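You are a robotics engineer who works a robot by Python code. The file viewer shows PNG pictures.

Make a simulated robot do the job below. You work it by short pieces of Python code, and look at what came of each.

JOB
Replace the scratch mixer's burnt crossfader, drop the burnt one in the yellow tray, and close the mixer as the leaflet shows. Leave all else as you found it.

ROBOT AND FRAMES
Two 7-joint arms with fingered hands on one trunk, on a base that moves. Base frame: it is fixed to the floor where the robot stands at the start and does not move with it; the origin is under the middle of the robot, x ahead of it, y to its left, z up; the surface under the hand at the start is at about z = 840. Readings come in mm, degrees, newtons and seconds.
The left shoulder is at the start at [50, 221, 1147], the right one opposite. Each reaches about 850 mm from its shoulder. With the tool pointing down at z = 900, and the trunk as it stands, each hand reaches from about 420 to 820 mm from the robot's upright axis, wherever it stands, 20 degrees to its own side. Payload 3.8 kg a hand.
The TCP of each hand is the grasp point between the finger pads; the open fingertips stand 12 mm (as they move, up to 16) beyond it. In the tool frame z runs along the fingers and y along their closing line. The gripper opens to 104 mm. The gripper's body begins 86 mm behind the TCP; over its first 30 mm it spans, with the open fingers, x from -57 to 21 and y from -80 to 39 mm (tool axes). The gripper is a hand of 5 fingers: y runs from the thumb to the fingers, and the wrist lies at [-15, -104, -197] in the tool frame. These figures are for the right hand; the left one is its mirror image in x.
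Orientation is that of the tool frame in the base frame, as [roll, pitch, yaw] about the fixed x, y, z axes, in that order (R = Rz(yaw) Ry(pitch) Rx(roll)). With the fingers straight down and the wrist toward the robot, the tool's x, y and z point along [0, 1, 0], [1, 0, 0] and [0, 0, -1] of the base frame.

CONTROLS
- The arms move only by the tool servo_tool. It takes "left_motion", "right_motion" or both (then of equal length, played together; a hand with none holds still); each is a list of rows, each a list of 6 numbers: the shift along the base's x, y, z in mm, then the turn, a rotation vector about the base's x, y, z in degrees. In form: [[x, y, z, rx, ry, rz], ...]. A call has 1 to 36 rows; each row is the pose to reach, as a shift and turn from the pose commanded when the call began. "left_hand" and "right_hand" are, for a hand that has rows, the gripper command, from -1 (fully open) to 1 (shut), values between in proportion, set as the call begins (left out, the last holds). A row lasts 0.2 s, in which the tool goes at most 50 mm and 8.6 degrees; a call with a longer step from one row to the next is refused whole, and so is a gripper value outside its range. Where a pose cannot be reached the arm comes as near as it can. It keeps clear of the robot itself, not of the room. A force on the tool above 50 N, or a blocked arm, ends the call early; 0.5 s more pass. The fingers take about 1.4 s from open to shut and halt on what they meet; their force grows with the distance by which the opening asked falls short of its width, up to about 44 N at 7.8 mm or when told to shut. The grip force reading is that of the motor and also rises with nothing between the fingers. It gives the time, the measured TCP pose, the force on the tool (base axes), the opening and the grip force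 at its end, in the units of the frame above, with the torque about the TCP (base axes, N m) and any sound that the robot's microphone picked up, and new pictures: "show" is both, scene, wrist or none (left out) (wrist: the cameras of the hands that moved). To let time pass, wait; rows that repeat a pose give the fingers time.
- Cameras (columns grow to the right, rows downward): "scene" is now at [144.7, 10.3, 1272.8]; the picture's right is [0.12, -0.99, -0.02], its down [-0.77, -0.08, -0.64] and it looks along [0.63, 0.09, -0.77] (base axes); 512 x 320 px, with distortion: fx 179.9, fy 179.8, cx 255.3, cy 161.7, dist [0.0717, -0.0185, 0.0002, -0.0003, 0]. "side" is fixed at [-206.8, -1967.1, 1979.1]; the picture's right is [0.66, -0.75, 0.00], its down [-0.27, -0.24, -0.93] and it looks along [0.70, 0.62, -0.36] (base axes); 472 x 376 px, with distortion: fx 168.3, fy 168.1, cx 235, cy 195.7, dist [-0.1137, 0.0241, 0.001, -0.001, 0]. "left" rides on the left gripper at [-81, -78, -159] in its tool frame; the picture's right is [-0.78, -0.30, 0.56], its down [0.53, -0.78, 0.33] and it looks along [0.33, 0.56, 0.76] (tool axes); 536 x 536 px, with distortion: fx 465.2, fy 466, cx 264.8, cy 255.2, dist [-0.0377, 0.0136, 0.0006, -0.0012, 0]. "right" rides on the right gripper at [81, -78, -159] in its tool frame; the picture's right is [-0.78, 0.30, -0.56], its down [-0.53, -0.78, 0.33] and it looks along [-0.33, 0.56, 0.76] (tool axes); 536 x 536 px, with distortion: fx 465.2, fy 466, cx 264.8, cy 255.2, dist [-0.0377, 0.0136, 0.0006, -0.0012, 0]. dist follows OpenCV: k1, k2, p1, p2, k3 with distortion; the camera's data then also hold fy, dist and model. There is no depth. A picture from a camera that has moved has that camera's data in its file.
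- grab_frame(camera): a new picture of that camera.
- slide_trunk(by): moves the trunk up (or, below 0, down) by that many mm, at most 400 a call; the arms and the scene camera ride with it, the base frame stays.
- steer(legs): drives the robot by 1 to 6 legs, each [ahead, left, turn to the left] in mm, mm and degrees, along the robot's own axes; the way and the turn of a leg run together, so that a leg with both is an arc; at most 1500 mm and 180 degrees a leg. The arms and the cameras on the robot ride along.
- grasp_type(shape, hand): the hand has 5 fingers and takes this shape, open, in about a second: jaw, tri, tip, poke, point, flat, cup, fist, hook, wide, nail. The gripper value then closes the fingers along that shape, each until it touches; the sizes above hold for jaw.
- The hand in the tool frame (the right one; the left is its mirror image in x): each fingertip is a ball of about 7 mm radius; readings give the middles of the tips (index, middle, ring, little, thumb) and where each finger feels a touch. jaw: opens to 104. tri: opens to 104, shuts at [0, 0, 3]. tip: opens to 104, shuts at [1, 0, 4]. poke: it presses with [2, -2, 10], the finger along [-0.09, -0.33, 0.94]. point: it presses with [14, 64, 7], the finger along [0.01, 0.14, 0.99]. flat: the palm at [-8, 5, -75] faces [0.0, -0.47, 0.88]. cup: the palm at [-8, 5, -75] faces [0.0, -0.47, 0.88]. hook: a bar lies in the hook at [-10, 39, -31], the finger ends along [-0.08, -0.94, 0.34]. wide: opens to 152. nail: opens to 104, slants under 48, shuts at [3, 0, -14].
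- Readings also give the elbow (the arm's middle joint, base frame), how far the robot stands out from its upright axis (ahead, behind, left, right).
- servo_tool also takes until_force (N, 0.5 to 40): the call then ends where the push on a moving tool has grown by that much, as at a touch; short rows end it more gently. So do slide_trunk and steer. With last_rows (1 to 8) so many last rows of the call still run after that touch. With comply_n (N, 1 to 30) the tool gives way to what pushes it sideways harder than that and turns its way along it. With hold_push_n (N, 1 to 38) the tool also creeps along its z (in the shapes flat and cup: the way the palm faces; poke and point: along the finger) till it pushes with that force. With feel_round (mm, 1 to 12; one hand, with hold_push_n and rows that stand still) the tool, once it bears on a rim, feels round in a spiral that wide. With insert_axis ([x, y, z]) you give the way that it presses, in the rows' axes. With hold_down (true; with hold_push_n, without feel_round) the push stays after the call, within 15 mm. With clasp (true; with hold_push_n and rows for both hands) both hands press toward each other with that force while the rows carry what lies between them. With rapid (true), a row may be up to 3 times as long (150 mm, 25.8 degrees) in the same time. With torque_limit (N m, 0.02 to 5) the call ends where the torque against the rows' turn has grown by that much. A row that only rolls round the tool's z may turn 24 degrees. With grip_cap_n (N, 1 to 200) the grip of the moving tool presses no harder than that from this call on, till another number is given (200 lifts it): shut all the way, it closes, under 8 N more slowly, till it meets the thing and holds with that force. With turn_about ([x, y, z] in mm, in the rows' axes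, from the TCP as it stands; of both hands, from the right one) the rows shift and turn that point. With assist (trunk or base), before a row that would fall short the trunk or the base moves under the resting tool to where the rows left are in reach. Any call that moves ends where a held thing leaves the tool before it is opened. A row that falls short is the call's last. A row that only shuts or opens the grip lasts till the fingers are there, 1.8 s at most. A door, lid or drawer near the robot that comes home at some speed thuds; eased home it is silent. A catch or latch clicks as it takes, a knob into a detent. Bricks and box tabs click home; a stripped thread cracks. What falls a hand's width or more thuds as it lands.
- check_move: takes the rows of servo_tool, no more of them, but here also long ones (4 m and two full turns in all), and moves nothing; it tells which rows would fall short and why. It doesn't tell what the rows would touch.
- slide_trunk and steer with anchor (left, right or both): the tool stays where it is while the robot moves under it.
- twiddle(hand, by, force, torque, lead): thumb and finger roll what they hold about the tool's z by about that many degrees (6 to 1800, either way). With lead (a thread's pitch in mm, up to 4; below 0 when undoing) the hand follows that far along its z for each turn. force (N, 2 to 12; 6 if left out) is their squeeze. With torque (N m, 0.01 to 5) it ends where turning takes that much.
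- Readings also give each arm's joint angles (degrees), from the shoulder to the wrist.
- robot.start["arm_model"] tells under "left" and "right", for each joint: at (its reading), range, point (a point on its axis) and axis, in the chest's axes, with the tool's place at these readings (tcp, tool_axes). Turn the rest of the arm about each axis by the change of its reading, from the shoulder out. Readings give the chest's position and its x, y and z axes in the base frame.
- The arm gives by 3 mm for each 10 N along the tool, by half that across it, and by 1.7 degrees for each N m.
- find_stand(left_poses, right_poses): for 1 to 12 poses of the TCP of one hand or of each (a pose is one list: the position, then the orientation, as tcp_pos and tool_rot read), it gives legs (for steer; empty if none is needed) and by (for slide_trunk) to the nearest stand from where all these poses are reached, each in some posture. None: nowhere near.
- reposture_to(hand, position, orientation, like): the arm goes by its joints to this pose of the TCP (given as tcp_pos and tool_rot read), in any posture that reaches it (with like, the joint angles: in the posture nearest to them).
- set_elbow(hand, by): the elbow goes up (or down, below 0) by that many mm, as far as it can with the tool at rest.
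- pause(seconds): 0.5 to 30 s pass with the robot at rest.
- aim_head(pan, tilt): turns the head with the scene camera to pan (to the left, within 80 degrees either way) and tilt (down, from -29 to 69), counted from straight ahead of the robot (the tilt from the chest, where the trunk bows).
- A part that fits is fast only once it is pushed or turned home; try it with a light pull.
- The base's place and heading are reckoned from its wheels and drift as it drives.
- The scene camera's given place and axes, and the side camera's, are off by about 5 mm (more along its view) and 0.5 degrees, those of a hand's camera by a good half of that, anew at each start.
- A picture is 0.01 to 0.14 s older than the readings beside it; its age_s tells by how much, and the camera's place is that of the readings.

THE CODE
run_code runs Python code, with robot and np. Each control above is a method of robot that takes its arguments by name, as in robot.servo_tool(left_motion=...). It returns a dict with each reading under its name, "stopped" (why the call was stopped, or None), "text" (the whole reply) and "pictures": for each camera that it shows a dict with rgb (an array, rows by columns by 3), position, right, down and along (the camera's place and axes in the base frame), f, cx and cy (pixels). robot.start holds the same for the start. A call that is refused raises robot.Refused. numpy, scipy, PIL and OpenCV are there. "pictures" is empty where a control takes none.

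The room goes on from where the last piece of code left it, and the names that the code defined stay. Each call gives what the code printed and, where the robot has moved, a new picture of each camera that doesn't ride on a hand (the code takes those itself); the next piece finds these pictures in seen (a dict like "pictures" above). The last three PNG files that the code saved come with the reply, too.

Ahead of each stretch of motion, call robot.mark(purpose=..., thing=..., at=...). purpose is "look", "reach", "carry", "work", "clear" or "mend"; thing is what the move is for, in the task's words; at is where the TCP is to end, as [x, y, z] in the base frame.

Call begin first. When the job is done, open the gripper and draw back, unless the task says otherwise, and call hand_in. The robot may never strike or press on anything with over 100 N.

Request:
begin()

```text
The code runs in /workdir/runs/start0.
clock: 0.0
left_tcp_pos: [463.6, 253.2, 1029.6]
left_tool_rot: [-179.9, 0.0, 90.0]
left_wrist_force: [-0.1, -0.1, -0.6]
left_ft_torque: [-0.02, 0.0, 0.01]
left_finger_gap: 103.5
left_finger_force: 0.0
left_shape: jaw
left_fingertips: [[-6.4, 57.7, 2.9], [11.0, 59.6, 3.5], [28.2, 60.5, -0.2], [43.3, 56.6, -18.8], [-0.5, -59.0, 2.3]]
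left_joint angles: [42.3, 45.6, -8.2, 128.9, 47.6, -108.8, 33.8]
left_elbow: [191.6, 426.1, 993.2]
right_tcp_pos: [488.1, -91.4, 1091.8]
right_tool_rot: [180.0, 0.1, 90.0]
right_wrist_force: [0.4, 0.0, 0.1]
right_ft_torque: [0.01, 0.01, -0.02]
right_finger_gap: 104.0
right_finger_force: 0.0
right_shape: jaw
right_fingertips: [[5.8, 59.1, 2.9], [-10.9, 58.3, 4.0], [-28.0, 59.5, 0.0], [-42.6, 56.9, -19.3], [-0.1, -59.8, 1.7]]
right_joint angles: [92.3, 38.9, -58.6, 115.9, -118.9, 104.4, -115.8]
right_elbow: [293.5, -385.9, 1134.9]
trunk travel left (down, up): [-225.0, 231.0]
robot x, y, heading: [-2.0, -4.0, -0.0]
stands out: [565.0, 316.0, 506.0, 457.0]
chest position: [10.2, 0.6, 1151.6]
chest axes: [[0.99, 0.0, -0.1411], [0.0, 1.0, 0.0], [0.1411, 0.0, 0.99]]
head pan, tilt: [6.9, 42.5]
at 0 s; pictures: scene, side
```

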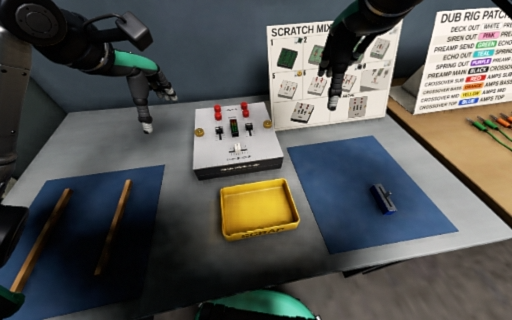

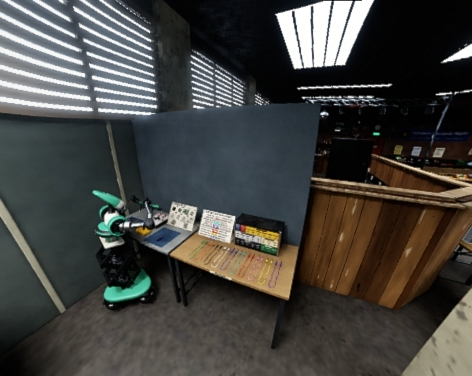

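```python
import numpy as np, cv2
from PIL import Image
print(robot.start.keys())
def sv(p,name,s=1,box=None):
    im=Image.fromarray(np.asarray(p['rgb']).astype(np.uint8))
    if box: im=im.crop(box)
    im=im.resize((int(im.width*s),int(im.height*s)),Image.LANCZOS); im.save(name)
r=robot.grab_frame(camera='scene'); print(r.keys()); print(r['text'])
P0=r['pictures']['scene']; print({k:v for k,v in P0.items() if k!='rgb'})
sv(P0,'sc.png',3)
L=robot.grab_frame(camera='left')['pictures']['left']; R=robot.grab_frame(camera='right')['pictures']['right']
sv(L,'l.png',2); sv(R,'r.png',2)
print({k:v for k,v in L.items() if k!='rgb'});print({k:v for k,v in R.items() if k!='rgb'})
print(robot.start['arm_model'])
```

```text
dict_keys(['stopped', 'text', 'clock', 'left_tcp_pos', 'left_tool_rot', 'left_wrist_force', 'left_ft_torque', 'left_finger_gap', 'left_finger_force', 'left_shape', 'left_fingertips', 'left_joint angles', 'left_elbow', 'right_tcp_pos', 'right_tool_rot', 'right_wrist_force', 'right_ft_torque', 'right_finger_gap', 'right_finger_force', 'right_shape', 'right_fingertips', 'right_joint angles', 'right_elbow', 'trunk travel left (down, up)', 'robot x, y, heading', 'stands out', 'chest position', 'chest axes', 'head pan, tilt', 'pictures', 'arm_model'])
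dict_keys(['stopped', 'text', 'taken', 'pictures'])
taken
{'position': array([ 144.7,   10.3, 1272.8]), 'right': array([ 0.1181, -0.9929, -0.0168]), 'down': array([-0.7682, -0.0807, -0.6351]), 'along': array([ 0.6292,  0.0879, -0.7723]), 'f': 179.9, 'cx': 255.3, 'cy': 161.7, 'fy': 179.8, 'dist': array([ 0.0717, -0.0185,  0.0002, -0.0003,  0.    ]), 'model': 'radial', 'age_s': 0.041}
{'position': array([ 383.3,  173.7, 1187.8]), 'right': array([-0.2958, -0.7759, -0.5572]), 'down': array([-0.7771,  0.5347, -0.332 ]), 'along': array([ 0.5556,  0.3348, -0.7611]), 'f': 465.2, 'cx': 264.8, 'cy': 255.2, 'fy': 466.0, 'dist': array([-0.0377,  0.0136,  0.0006, -0.0012,  0.    ]), 'model': 'radial', 'age_s': 0.027}
{'position': array([ 411.1,  -11.2, 1253.2]), 'right': array([ 0.2948, -0.7764,  0.5571]), 'down': array([-0.7776, -0.5338, -0.3323]), 'along': array([ 0.5553, -0.3352, -0.7611]), 'f': 465.2, 'cx': 264.8, 'cy': 255.2, 'fy': 466.0, 'dist': array([-0.0377,  0.0136,  0.0006, -0.0012,  0.    ]), 'model': 'radial', 'age_s': 0.03}
{'left': {'at': [42.27, 45.6, -8.22, 128.95, 47.62, -108.8, 33.84], 'range': [[-66.0, 170.0], [-23.0, 147.0], [-147.0, 147.0], [2.0, 144.0], [-164.0, 164.0], [-115.0, 115.0], [-172.0, 172.0]], 'point': [[39.7, 152.0, 0.2], [39.7, 221.1, 0.2], [80.9, 283.7, -45.1], [200.8, 426.7, -133.5], [260.9, 386.0, -52.1], [333.8, 268.5, 122.9], [372.8, 268.5, 84.1]], 'axis': [[0.0, -1.0, 0.0], [0.7398, 0.0, 0.6728], [-0.4707, -0.7145, 0.5176], [0.37, -0.6924, -0.6194], [-0.327, 0.527, -0.7844], [-0.393, -0.8307, -0.3943], [-0.7082, -0.0001, 0.706]], 'slides': [False, False, False, False, False, False, False], 'tcp': [465.0, 253.5, -57.7], 'tool_axes': [[-0.0003, 1.0, -0.0002], [0.9901, 0.0003, 0.1407], [0.1407, -0.0001, -0.9901]]}, 'right': {'at': [92.27, 38.88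, -58.57, 115.93, -118.88, 104.35, -115.85], 'range': [[-66.0, 170.0], [-23.0, 147.0], [-147.0, 147.0], [2.0, 144.0], [-164.0, 164.0], [-115.0, 115.0], [-172.0, 172.0]], 'point': [[39.7, -152.1, 0.2], [39.7, -221.1, 0.2], [107.8, -276.1, 2.9], [282.0, -384.8, 25.3], [322.2, -301.4, 82.9], [349.5, -107.0, 188.7], [388.5, -106.9, 149.9]], 'axis': [[0.0, -1.0, 0.0], [0.0398, 0.0, -0.9992], [0.7779, -0.6277, 0.031], [-0.3611, -0.406, 0.8395], [0.1224, 0.8718, 0.4743], [-0.6352, 0.436, -0.6376], [0.7085, 0.0001, -0.7057]], 'slides': [False, False, False, False, False, False, False], 'tcp': [480.8, -91.9, 8.2], 'tool_axes': [[-0.0001, 1.0, 0.0001], [0.99, 0.0001, 0.1411], [0.1411, 0.0001, -0.99]]}}
at 0 s; pictures: sc.png, l.png, r.png
```

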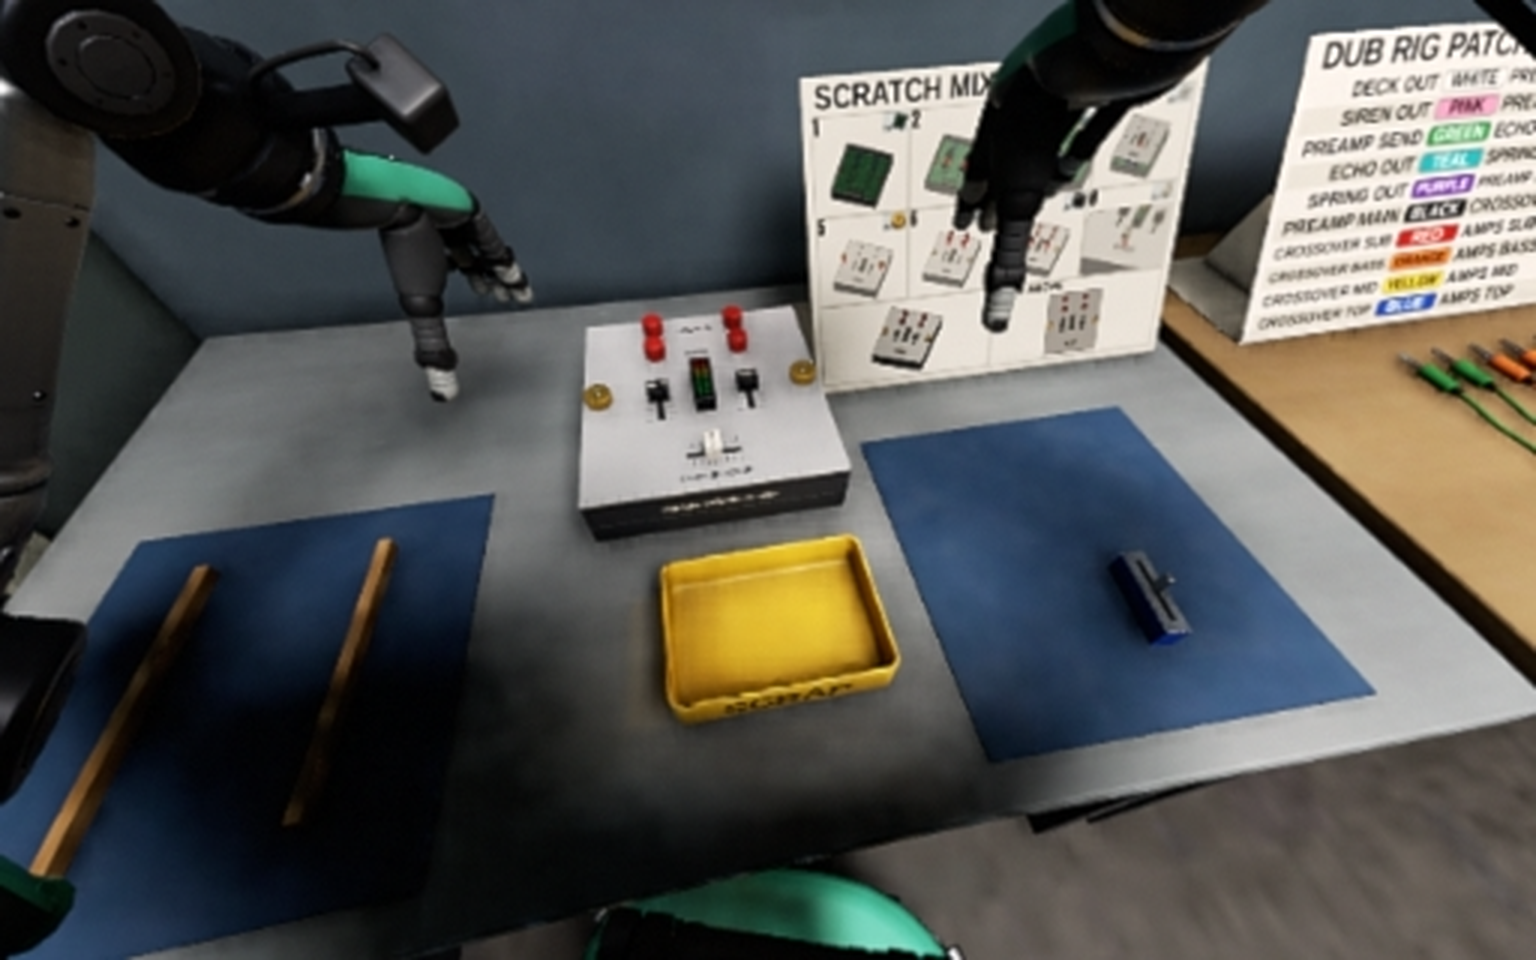

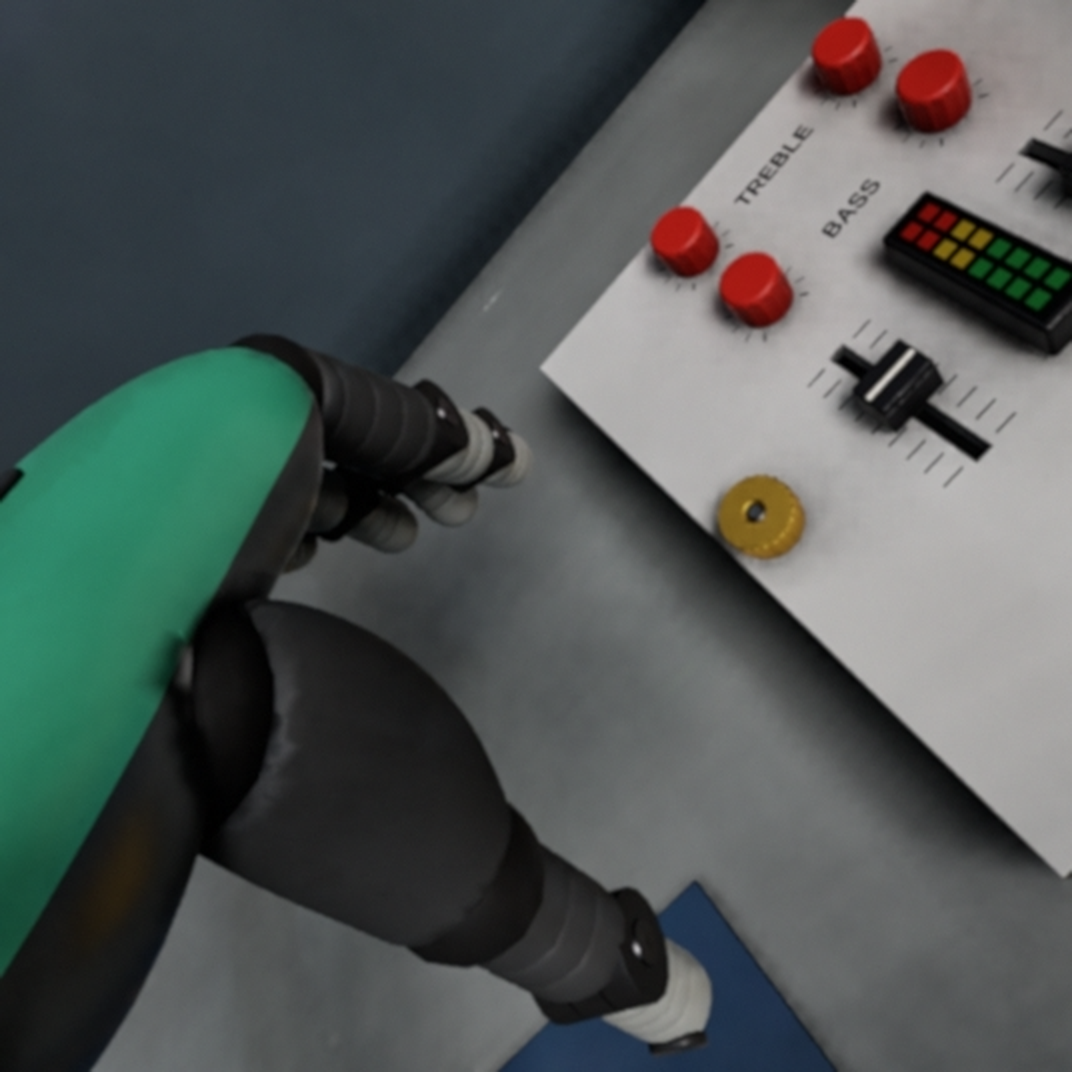

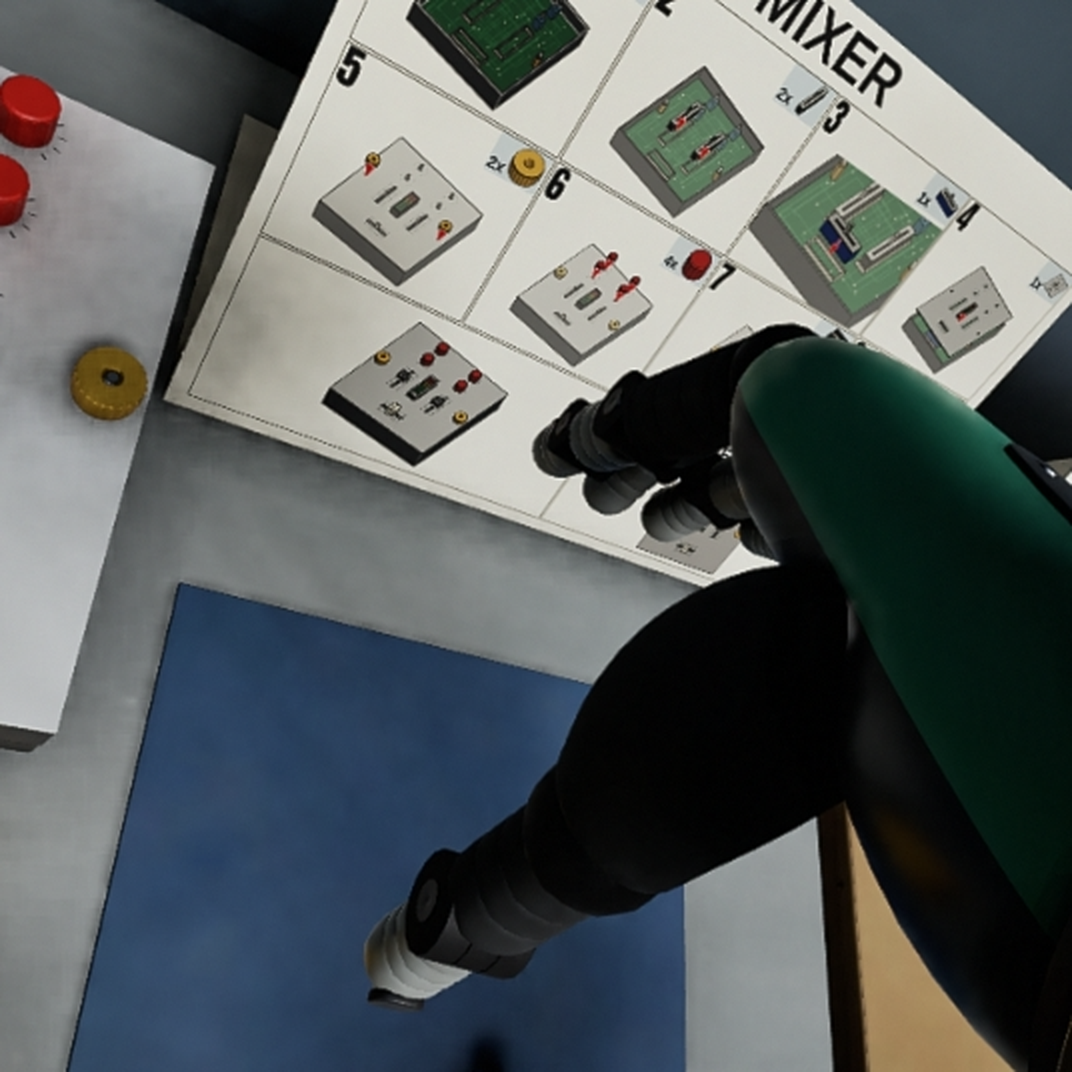

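```python
from scipy.spatial.transform import Rotation as Rot
def Kof(p): return np.array([[p['f'],0,p['cx']],[0,p.get('fy',p['f']),p['cy']],[0,0,1.]])
def Rof(p): return np.array([p['right'],p['down'],p['along']],float)
def ray(p,u,v):
    x=cv2.undistortPointsIter(np.array([[[u,v]]],float),Kof(p),np.asarray(p['dist'],float),None,None,(3,100,1e-9))[0,0]
    d=Rof(p).T@np.array([x[0],x[1],1]); return np.asarray(p['position'],float),d/np.linalg.norm(d)
def onz(p,u,v,z):
    o,d=ray(p,u,v); return o+d*(z-o[2])/d[2]
def proj(p,X):
    X=np.atleast_2d(np.asarray(X,float)); c=(X-np.asarray(p['position']))@Rof(p).T
    x=c[:,0]/c[:,2]; y=c[:,1]/c[:,2]; k1,k2,p1,p2,k3=p['dist']; r2=x*x+y*y
    f=1+k1*r2+k2*r2**2+k3*r2**3
    xd=x*f+2*p1*x*y+p2*(r2+2*x*x); yd=y*f+p1*(r2+2*y*y)+2*p2*x*y
    return np.stack([p['f']*xd+p['cx'],p['fy']*yd+p['cy']],1)
def tri(obs):
    A=np.zeros((3,3));b=np.zeros(3);rs=[]
    for p,u,v in obs:
        o,d=ray(p,u,v);M=np.eye(3)-np.outer(d,d);A+=M;b+=M@o;rs.append((o,d))
    X=np.linalg.solve(A,b)
    return X,[round(float(np.linalg.norm(np.cross(X-o,d))),2) for o,d in rs]
def grab(cam,n=6):
    ps=[robot.grab_frame(camera=cam)['pictures'][cam] for _ in range(n)]
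    p=dict(ps[-1]); p['rgb']=np.mean([q['rgb'].astype(float) for q in ps],0).round().astype(np.uint8); return p
def ortho(p,z,x0,x1,y0,y1,s=4,name=None,grid=10,gam=1.0):
    # top view, up = +x, left = +y
    H=int((x1-x0)*s);W=int((y1-y0)*s)
    xs=x1-(np.arange(H)+.5)/s; ys=y1-(np.arange(W)+.5)/s
    Y,X=np.meshgrid(ys,xs); uv=proj(p,np.stack([X.ravel(),Y.ravel(),np.full(X.size,z)],1)).astype(np.float32)
    im=cv2.remap(np.ascontiguousarray(p['rgb']),uv[:,0].reshape(H,W),uv[:,1].reshape(H,W),cv2.INTER_CUBIC)
    if gam!=1: im=(255*(im/255.)**gam).astype(np.uint8)
    if grid:
        for x in range(int(np.ceil(x0/grid))*grid,int(x1)+1,grid):
            r=int((x1-x)*s); cv2.line(im,(0,r),(8,r),(255,0,255),1); cv2.putText(im,str(x),(10,r+4),0,.38,(255,0,255),1)
            for y in range(int(np.ceil(y0/grid))*grid,int(y1)+1,grid):
                c=int((y1-y)*s); cv2.circle(im,(c,r),1,(0,255,255),-1)
        for y in range(int(np.ceil(y0/grid))*grid,int(y1)+1,grid):
            c=int((y1-y)*s); cv2.line(im,(c,0),(c,8),(255,0,255),1); cv2.putText(im,str(y),(c-10,20),0,.38,(255,0,255),1)
    if name: Image.fromarray(im).save(name)
    return im
def crop(p,box,s,name=None,gam=1.0,tick=10):
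    x0,y0,x1,y1=box
    M=np.array([[1/s,0,x0],[0,1/s,y0]],float)
    im=cv2.warpAffine(np.ascontiguousarray(p['rgb']),M,(int((x1-x0)*s),int((y1-y0)*s)),flags=cv2.INTER_CUBIC|cv2.WARP_INVERSE_MAP)
    if gam!=1: im=(255*(im/255.)**gam).astype(np.uint8)
    if tick:
        for x in range(int(np.ceil(x0/tick))*tick,int(x1),tick):
            c=int((x-x0)*s); cv2.line(im,(c,0),(c,8),(255,0,255),1); cv2.putText(im,str(x),(c-10,20),0,.38,(255,0,255),1)
        for y in range(int(np.ceil(y0/tick))*tick,int(y1),tick):
            r=int((y-y0)*s); cv2.line(im,(0,r),(8,r),(255,0,255),1); cv2.putText(im,str(y),(10,r+4),0,.38,(255,0,255),1)
    if name: Image.fromarray(im).save(name)
    return im
S0=grab('scene',12);L0=grab('left');R0=grab('right')
crop(S0,(180,90,300,190),10,'a.png')
crop(S0,(260,15,410,135),8,'b.png')
im=Image.fromarray(R0['rgb']).resize((1608,1608),Image.BICUBIC).rotate(27,Image.BICUBIC,expand=True); im.crop((200,100,1700,1200)).save('c.png')
```

```text
at 0 s; pictures: a.png, b.png, c.png
```

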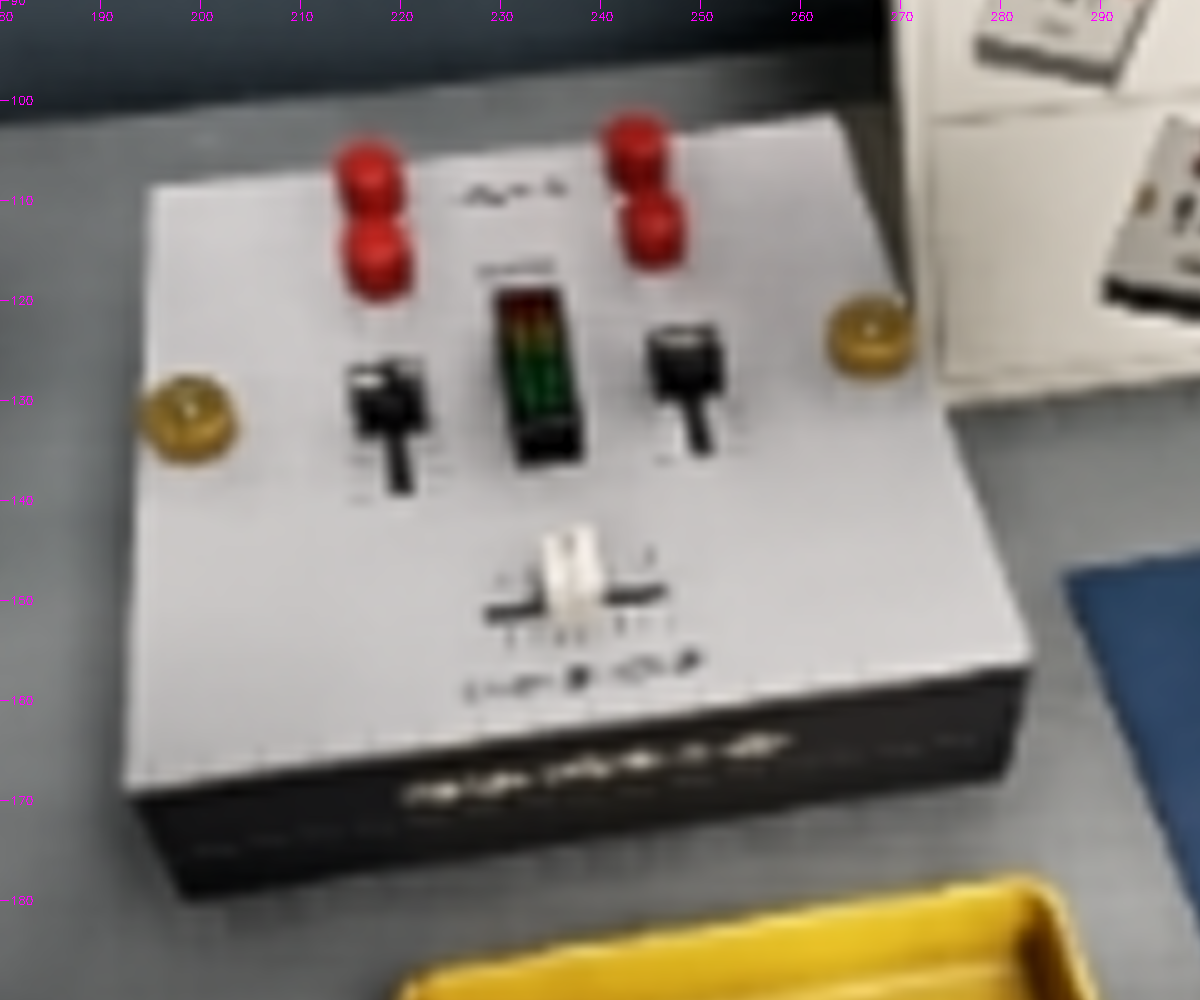

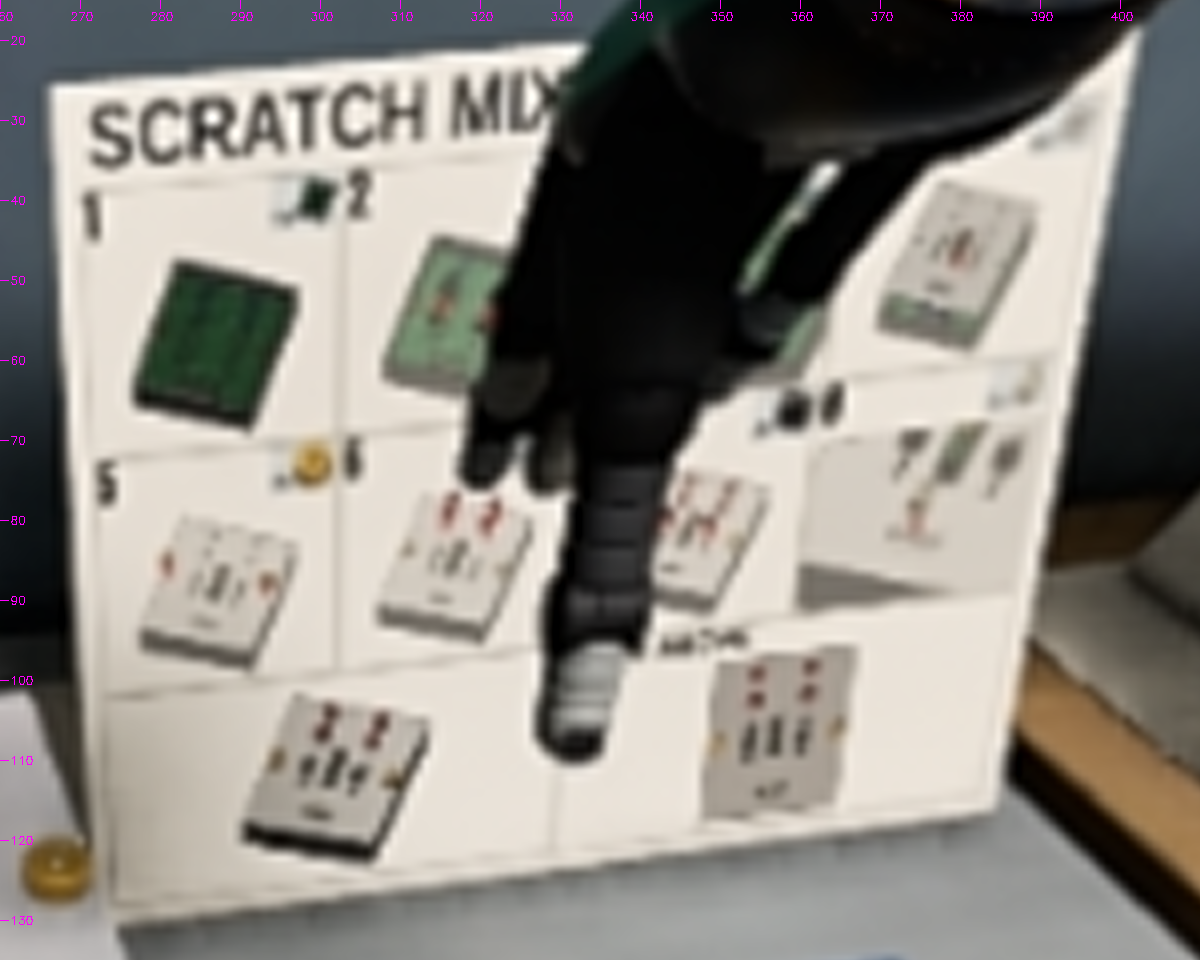

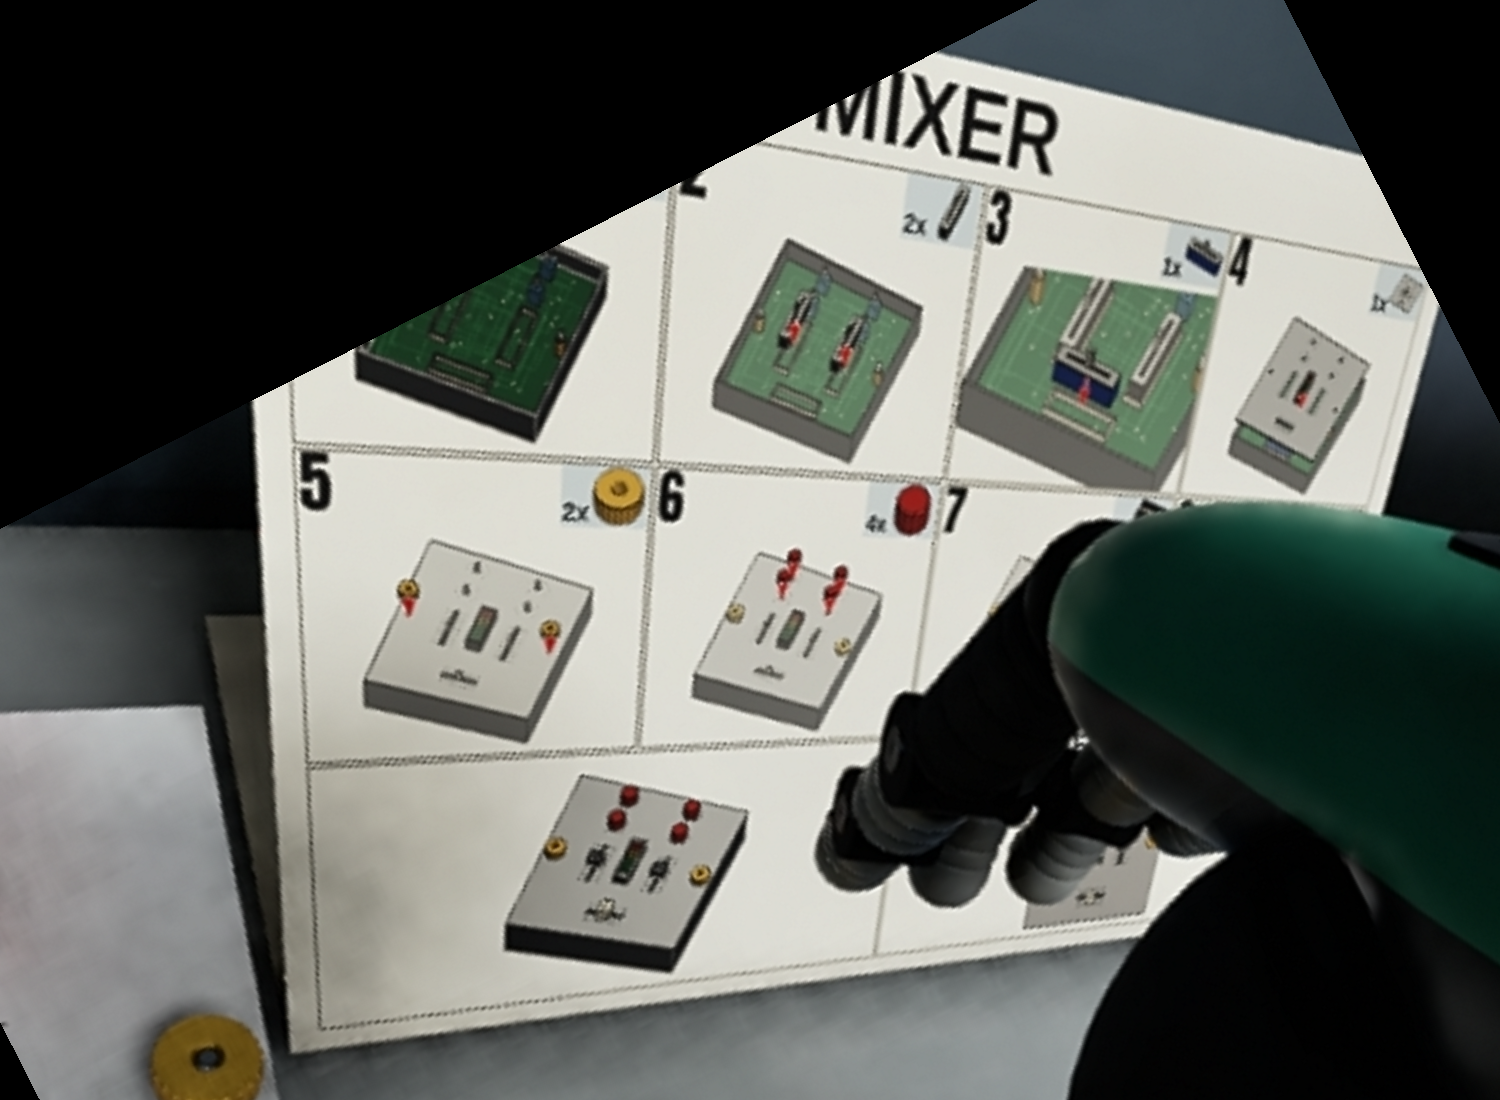

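```python
h=lambda u,v:(u/2-.25,v/2-.25)
print('FL',tri([(S0,195.0,108.5),(L0,*h(541,369))]))
print('NL',tri([(S0,192.3,169),(L0,*h(1063,877))]))
print('FR',tri([(S0,263.5,101.3),(R0,*h(214,165))]))
print('NR',tri([(S0,283.3,156),(R0,*h(55,734))]))
print('nutL',tri([(S0,198.9,131),(L0,*h(757,512))]))
print('nutR',tri([(S0,267,122.7),(R0,*h(113,378))]))
print('knob FR',tri([(S0,243.5,104),(R0,*h(29,98)),(L0,*h(845,41))]))
print('knob FL',tri([(S0,216.8,106.8),(L0,*h(681,232))]))
print('knob NL',tri([(S0,217.5,114),(L0,*h(754,279))]))
print('knob NR',tri([(S0,245.2,111.3),(L0,*h(934,75))]))
print('matR',tri([(S0,287,147.7),(R0,*h(180,583))]))
print('matL',tri([(S0,164.5,164.8),(L0,*h(696,881))]))
ortho(S0,840,200,800,-400,550,1.5,'a.png',50)
crop(L0,(300,0,536,300),5,'b.png')
crop(S0,(355,170,415,225),16,'c.png',0.7)
```

```text
FL (array([609.55583128, 258.56161344, 943.1574946 ]), [2.67, 2.67])
NL (array([396.78233926, 198.67257717, 918.24905972]), [4.62, 4.62])
FR (array([726.48370883,  49.94624167, 904.73615326]), [6.14, 6.14])
NR (array([479.40205982, -26.49294192, 896.80446395]), [4.99, 4.99])
nutL (array([515.44939111, 216.8704821 , 937.07208481]), [3.48, 3.48])
nutR (array([601.99501456,  27.60502817, 909.58397337]), [6.1, 6.1])
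knob FR (array([668.34130831, 109.20176825, 929.86664986]), [8.66, 6.63, 4.78])
knob FL (array([613.83564714, 189.67343521, 951.43496858]), [2.05, 2.05])
knob NL (array([578.9494296 , 178.74456489, 950.90531145]), [1.99, 1.99])
knob NR (array([606.38993793, 100.72124857, 946.88762043]), [1.85, 1.85])
matR (array([571.5641811 , -42.04512231, 836.2150724 ]), [3.99, 3.99])
matL (array([444.02288102, 313.78503243, 859.63053819]), [5.49, 5.49])
at 0 s; pictures: a.png, b.png, c.png
```

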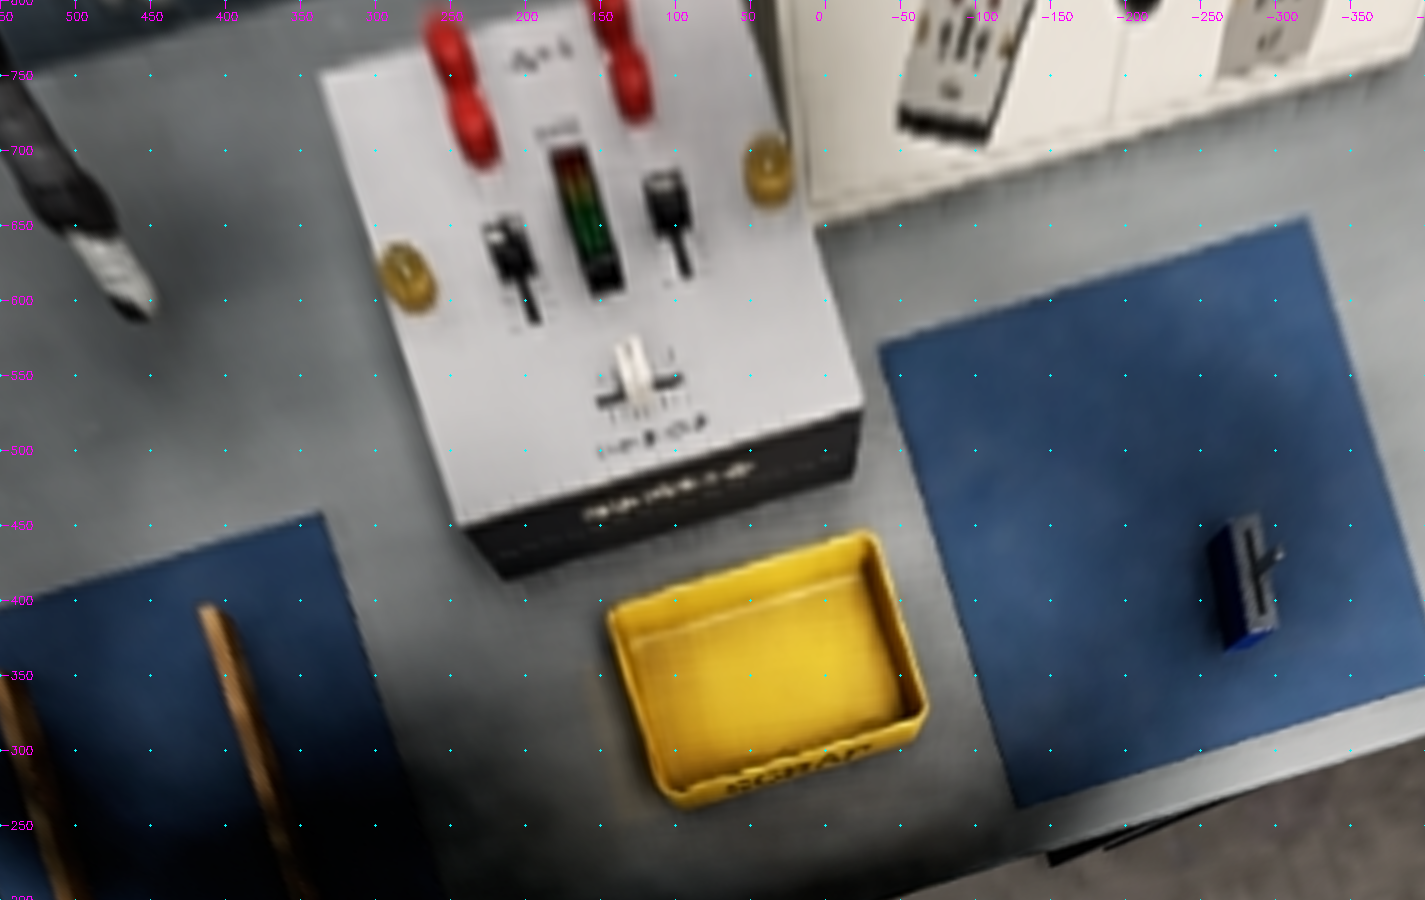

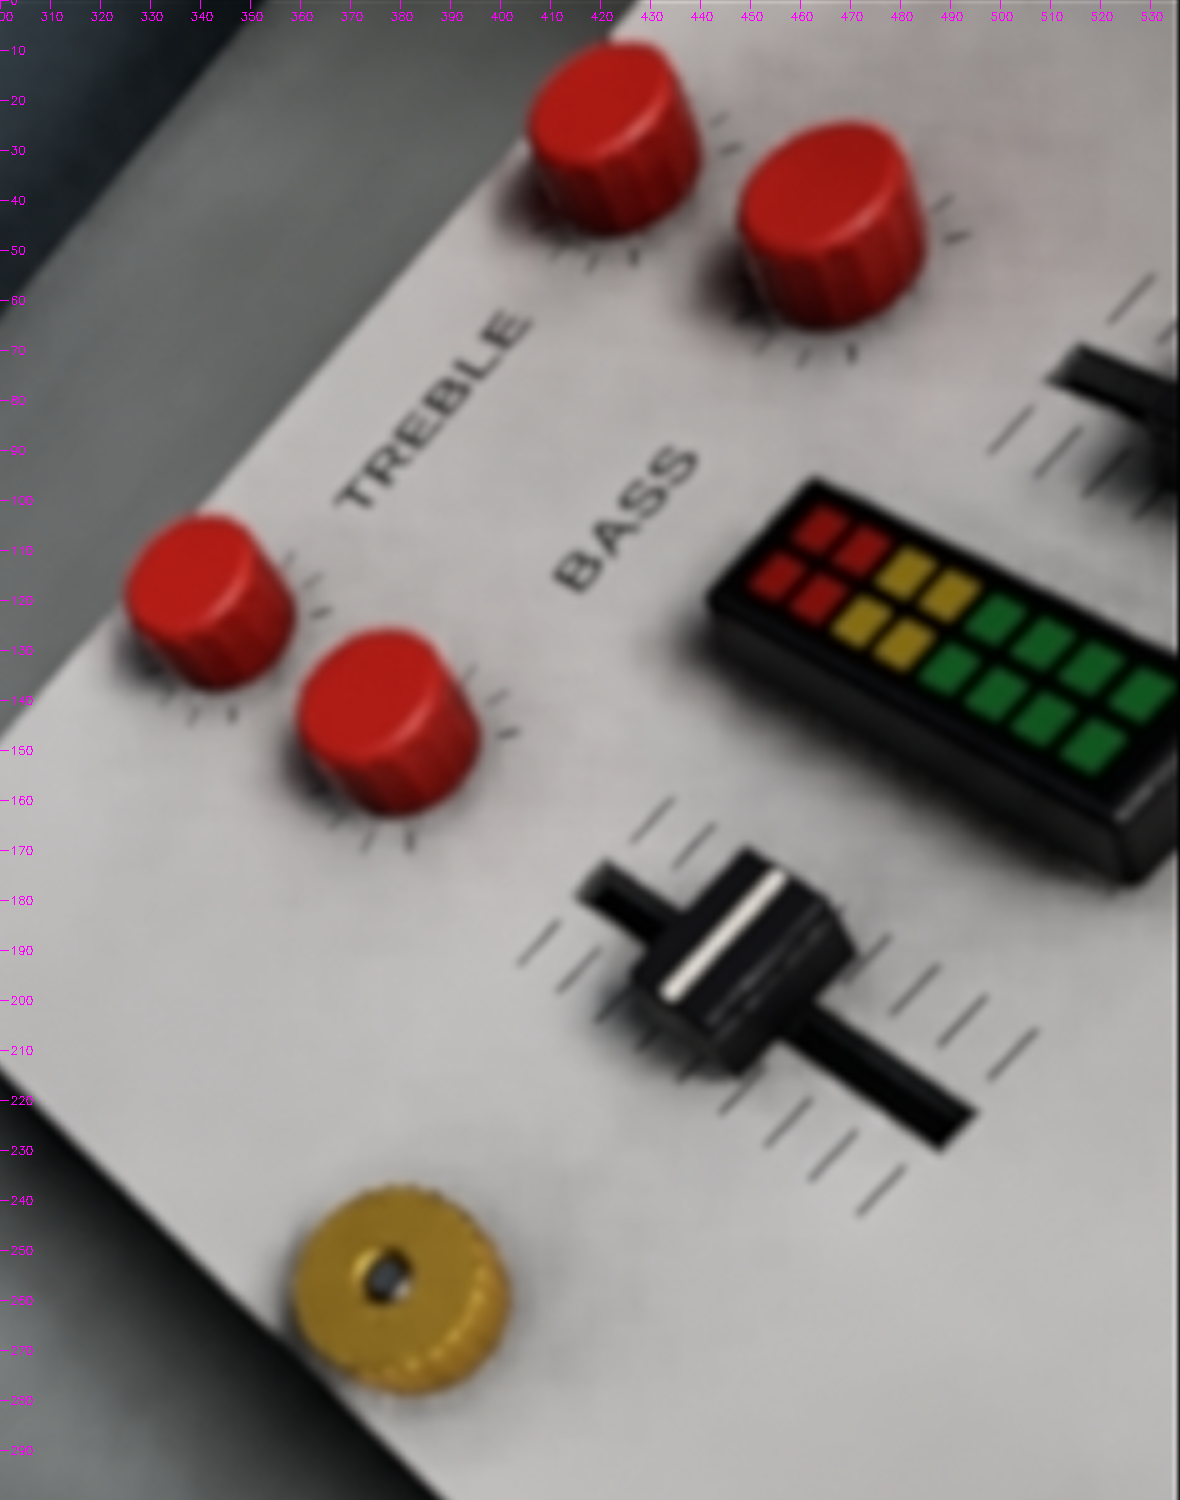

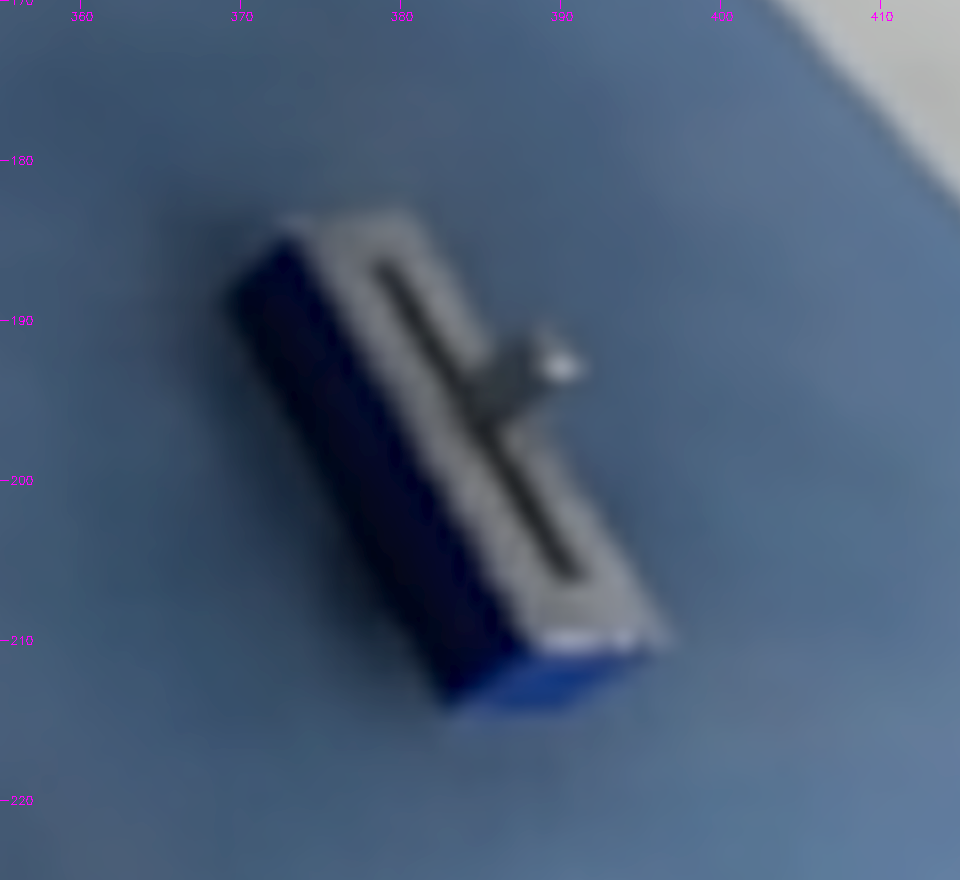

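```python
import time
ortho(L0,900,400,720,20,340,3,'a.png',20)
ortho(R0,900,440,760,-120,200,3,'b.png',20)
ortho(S0,900,390,750,-40,320,3,'c.png',20)
```

```text
at 0 s; pictures: a.png, b.png, c.png
```

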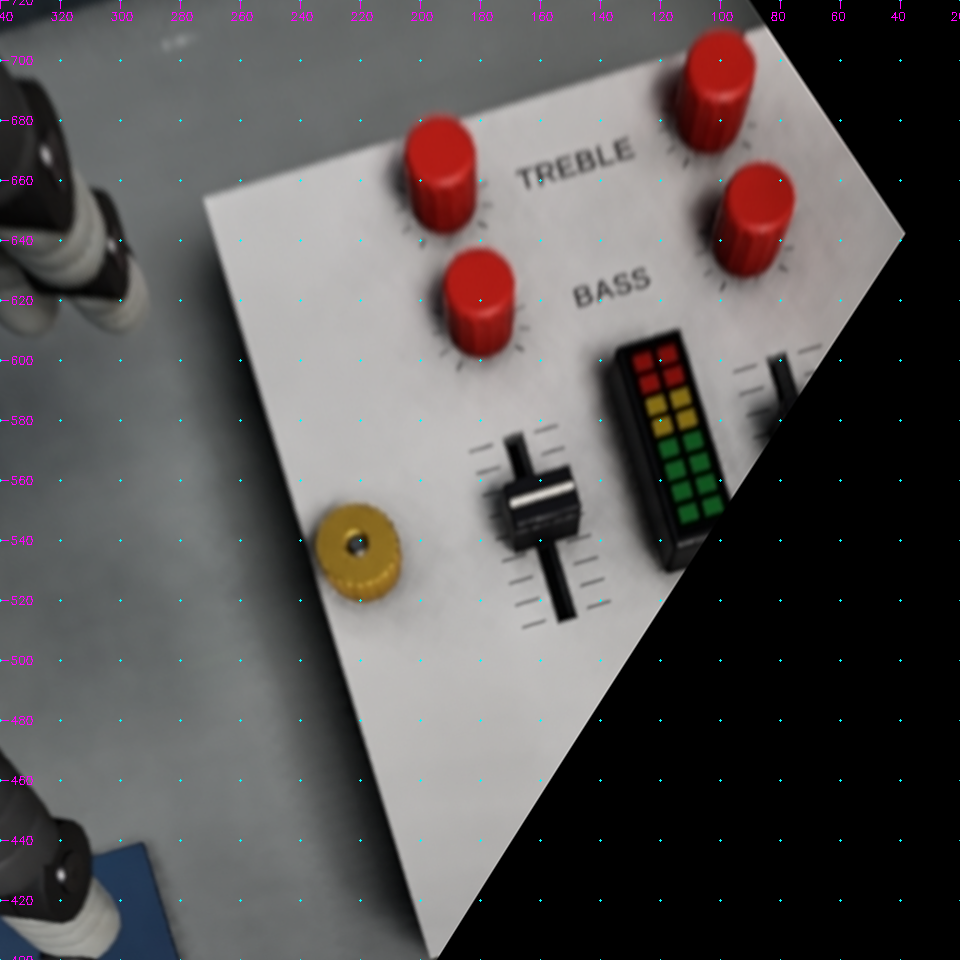

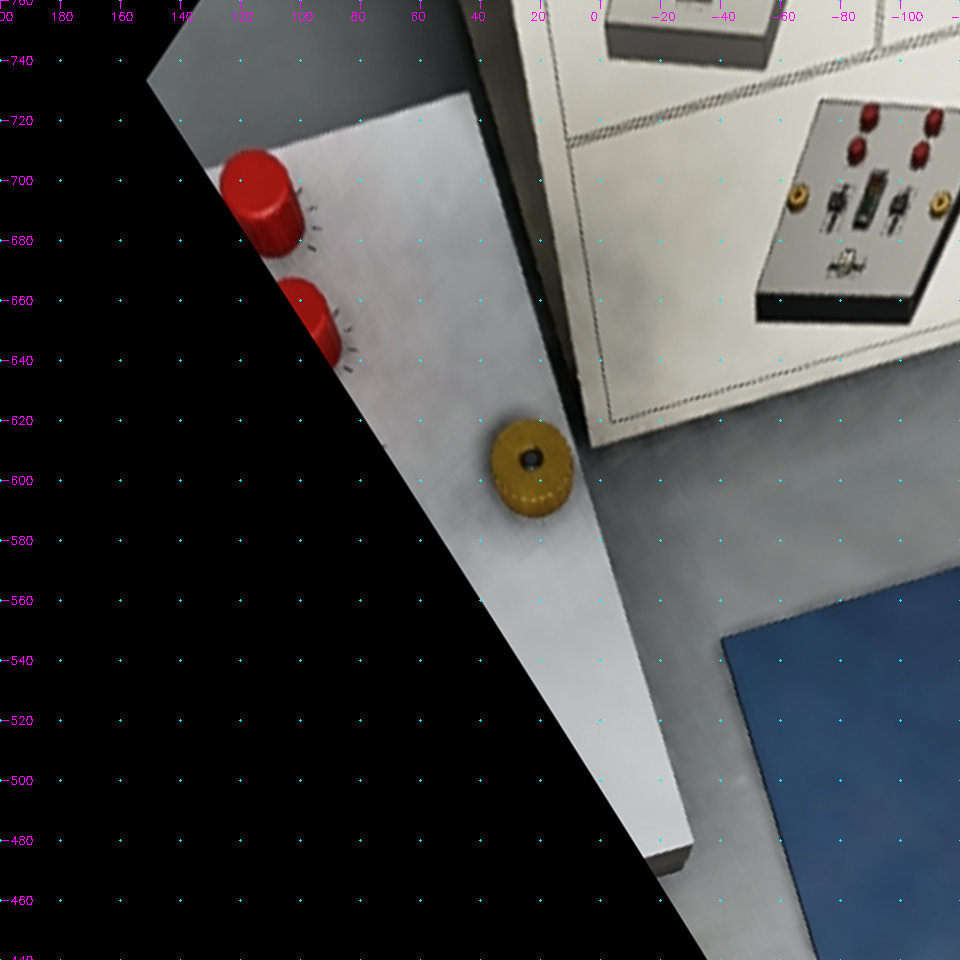

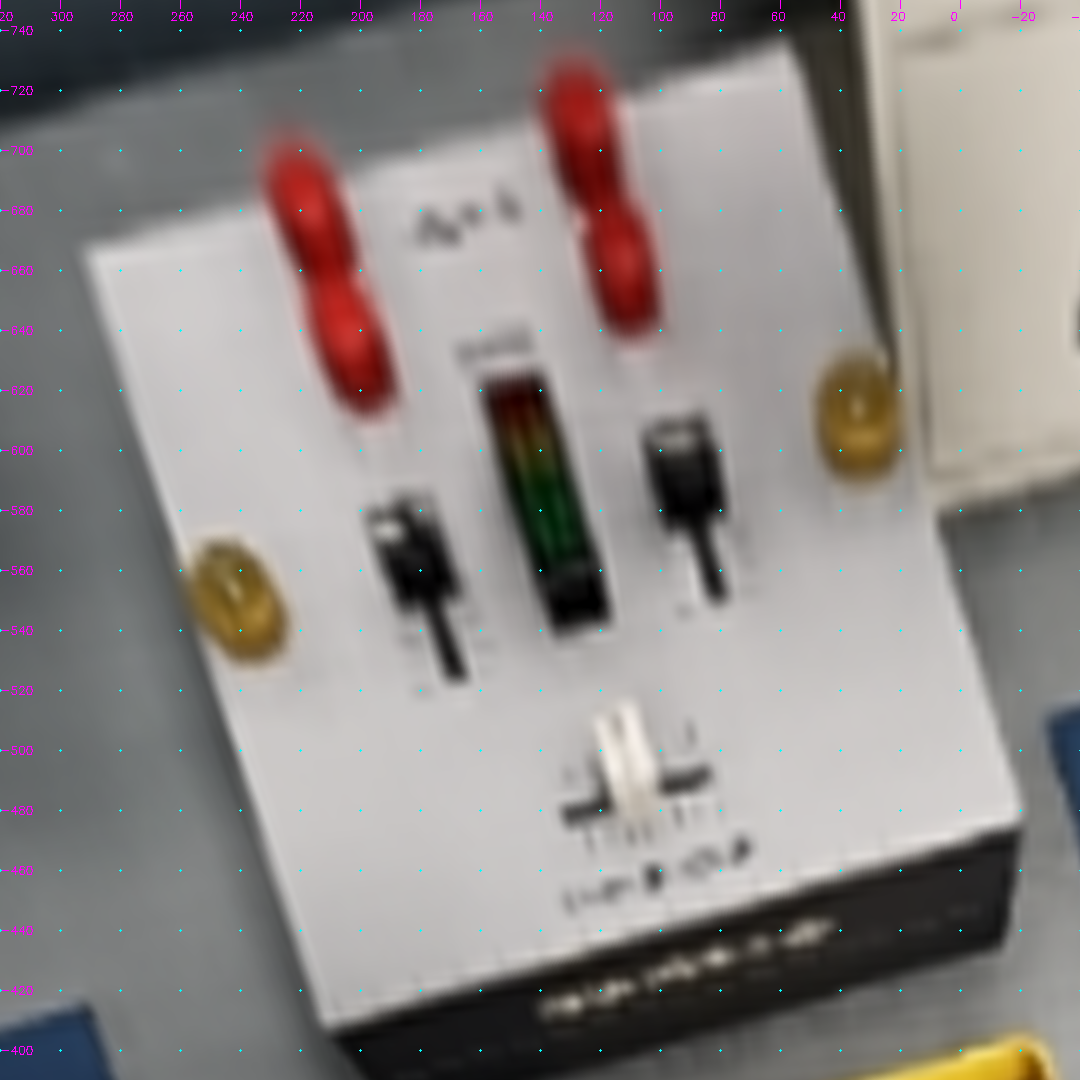

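```python
def pose(x,y,z,hd): return [x,y,z,180,0,hd+90]
Rp=[pose(483,100,915,16.5),pose(483,100,880,16.5),pose(574,74,915,16.5),pose(637,94,915,60),pose(677,106,915,60),pose(677,106,970,60),pose(596,25,910,30),pose(410,-265,855,106),pose(375,20,890,45),pose(520,-100,850,16.5),pose(550,-200,850,30)]
Lp=[pose(548,160,915,16.5),pose(610,180,915,-30),pose(650,192,915,-30),pose(530,220,910,0),pose(570,115,910,16.5),pose(570,115,980,16.5),pose(500,400,980,16.5),pose(520,350,850,16.5),pose(600,380,850,0)]
r=robot.find_stand(left_poses=Lp,right_poses=Rp); print(r['text'])
for p in Rp: print(p,robot.find_stand(right_poses=[p])['text'])
for p in Lp: print(p,robot.find_stand(left_poses=[p])['text'])
```

```text
legs: [[75.0, -75.0, 0.0], [0.0, 0.0, 15.0]]
by: 0.0
[483, 100, 915, 180, 0, 106.5] legs: []
by: 0.0
[483, 100, 880, 180, 0, 106.5] legs: []
by: 0.0
[574, 74, 915, 180, 0, 106.5] legs: []
by: 0.0
[637, 94, 915, 180, 0, 150] legs: [[0.0, 0.0, 15.0]]
by: -100.0
[677, 106, 915, 180, 0, 150] legs: [[75.0, 0.0, 0.0], [0.0, 0.0, 15.0]]
by: 0.0
[677, 106, 970, 180, 0, 150] legs: [[75.0, 0.0, 0.0], [0.0, 0.0, 15.0]]
by: 0.0
[596, 25, 910, 180, 0, 120] legs: []
by: 0.0
[410, -265, 855, 180, 0, 196] legs: []
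by: 0.0
[375, 20, 890, 180, 0, 135] legs: []
by: 0.0
[520, -100, 850, 180, 0, 106.5] legs: []
by: 0.0
[550, -200, 850, 180, 0, 120] legs: []
by: 0.0
[548, 160, 915, 180, 0, 106.5] legs: []
by: 0.0
[610, 180, 915, 180, 0, 60] legs: []
by: 0.0
[650, 192, 915, 180, 0, 60] legs: []
by: -100.0
[530, 220, 910, 180, 0, 90] legs: []
by: 0.0
[570, 115, 910, 180, 0, 106.5] legs: []
by: 0.0
[570, 115, 980, 180, 0, 106.5] legs: []
by: 0.0
[500, 400, 980, 180, 0, 106.5] legs: []
by: 0.0
[520, 350, 850, 180, 0, 106.5] legs: []
by: 0.0
[600, 380, 850, 180, 0, 90] legs: []
by: 0.0
at 0 s; pictures: scene, side
```

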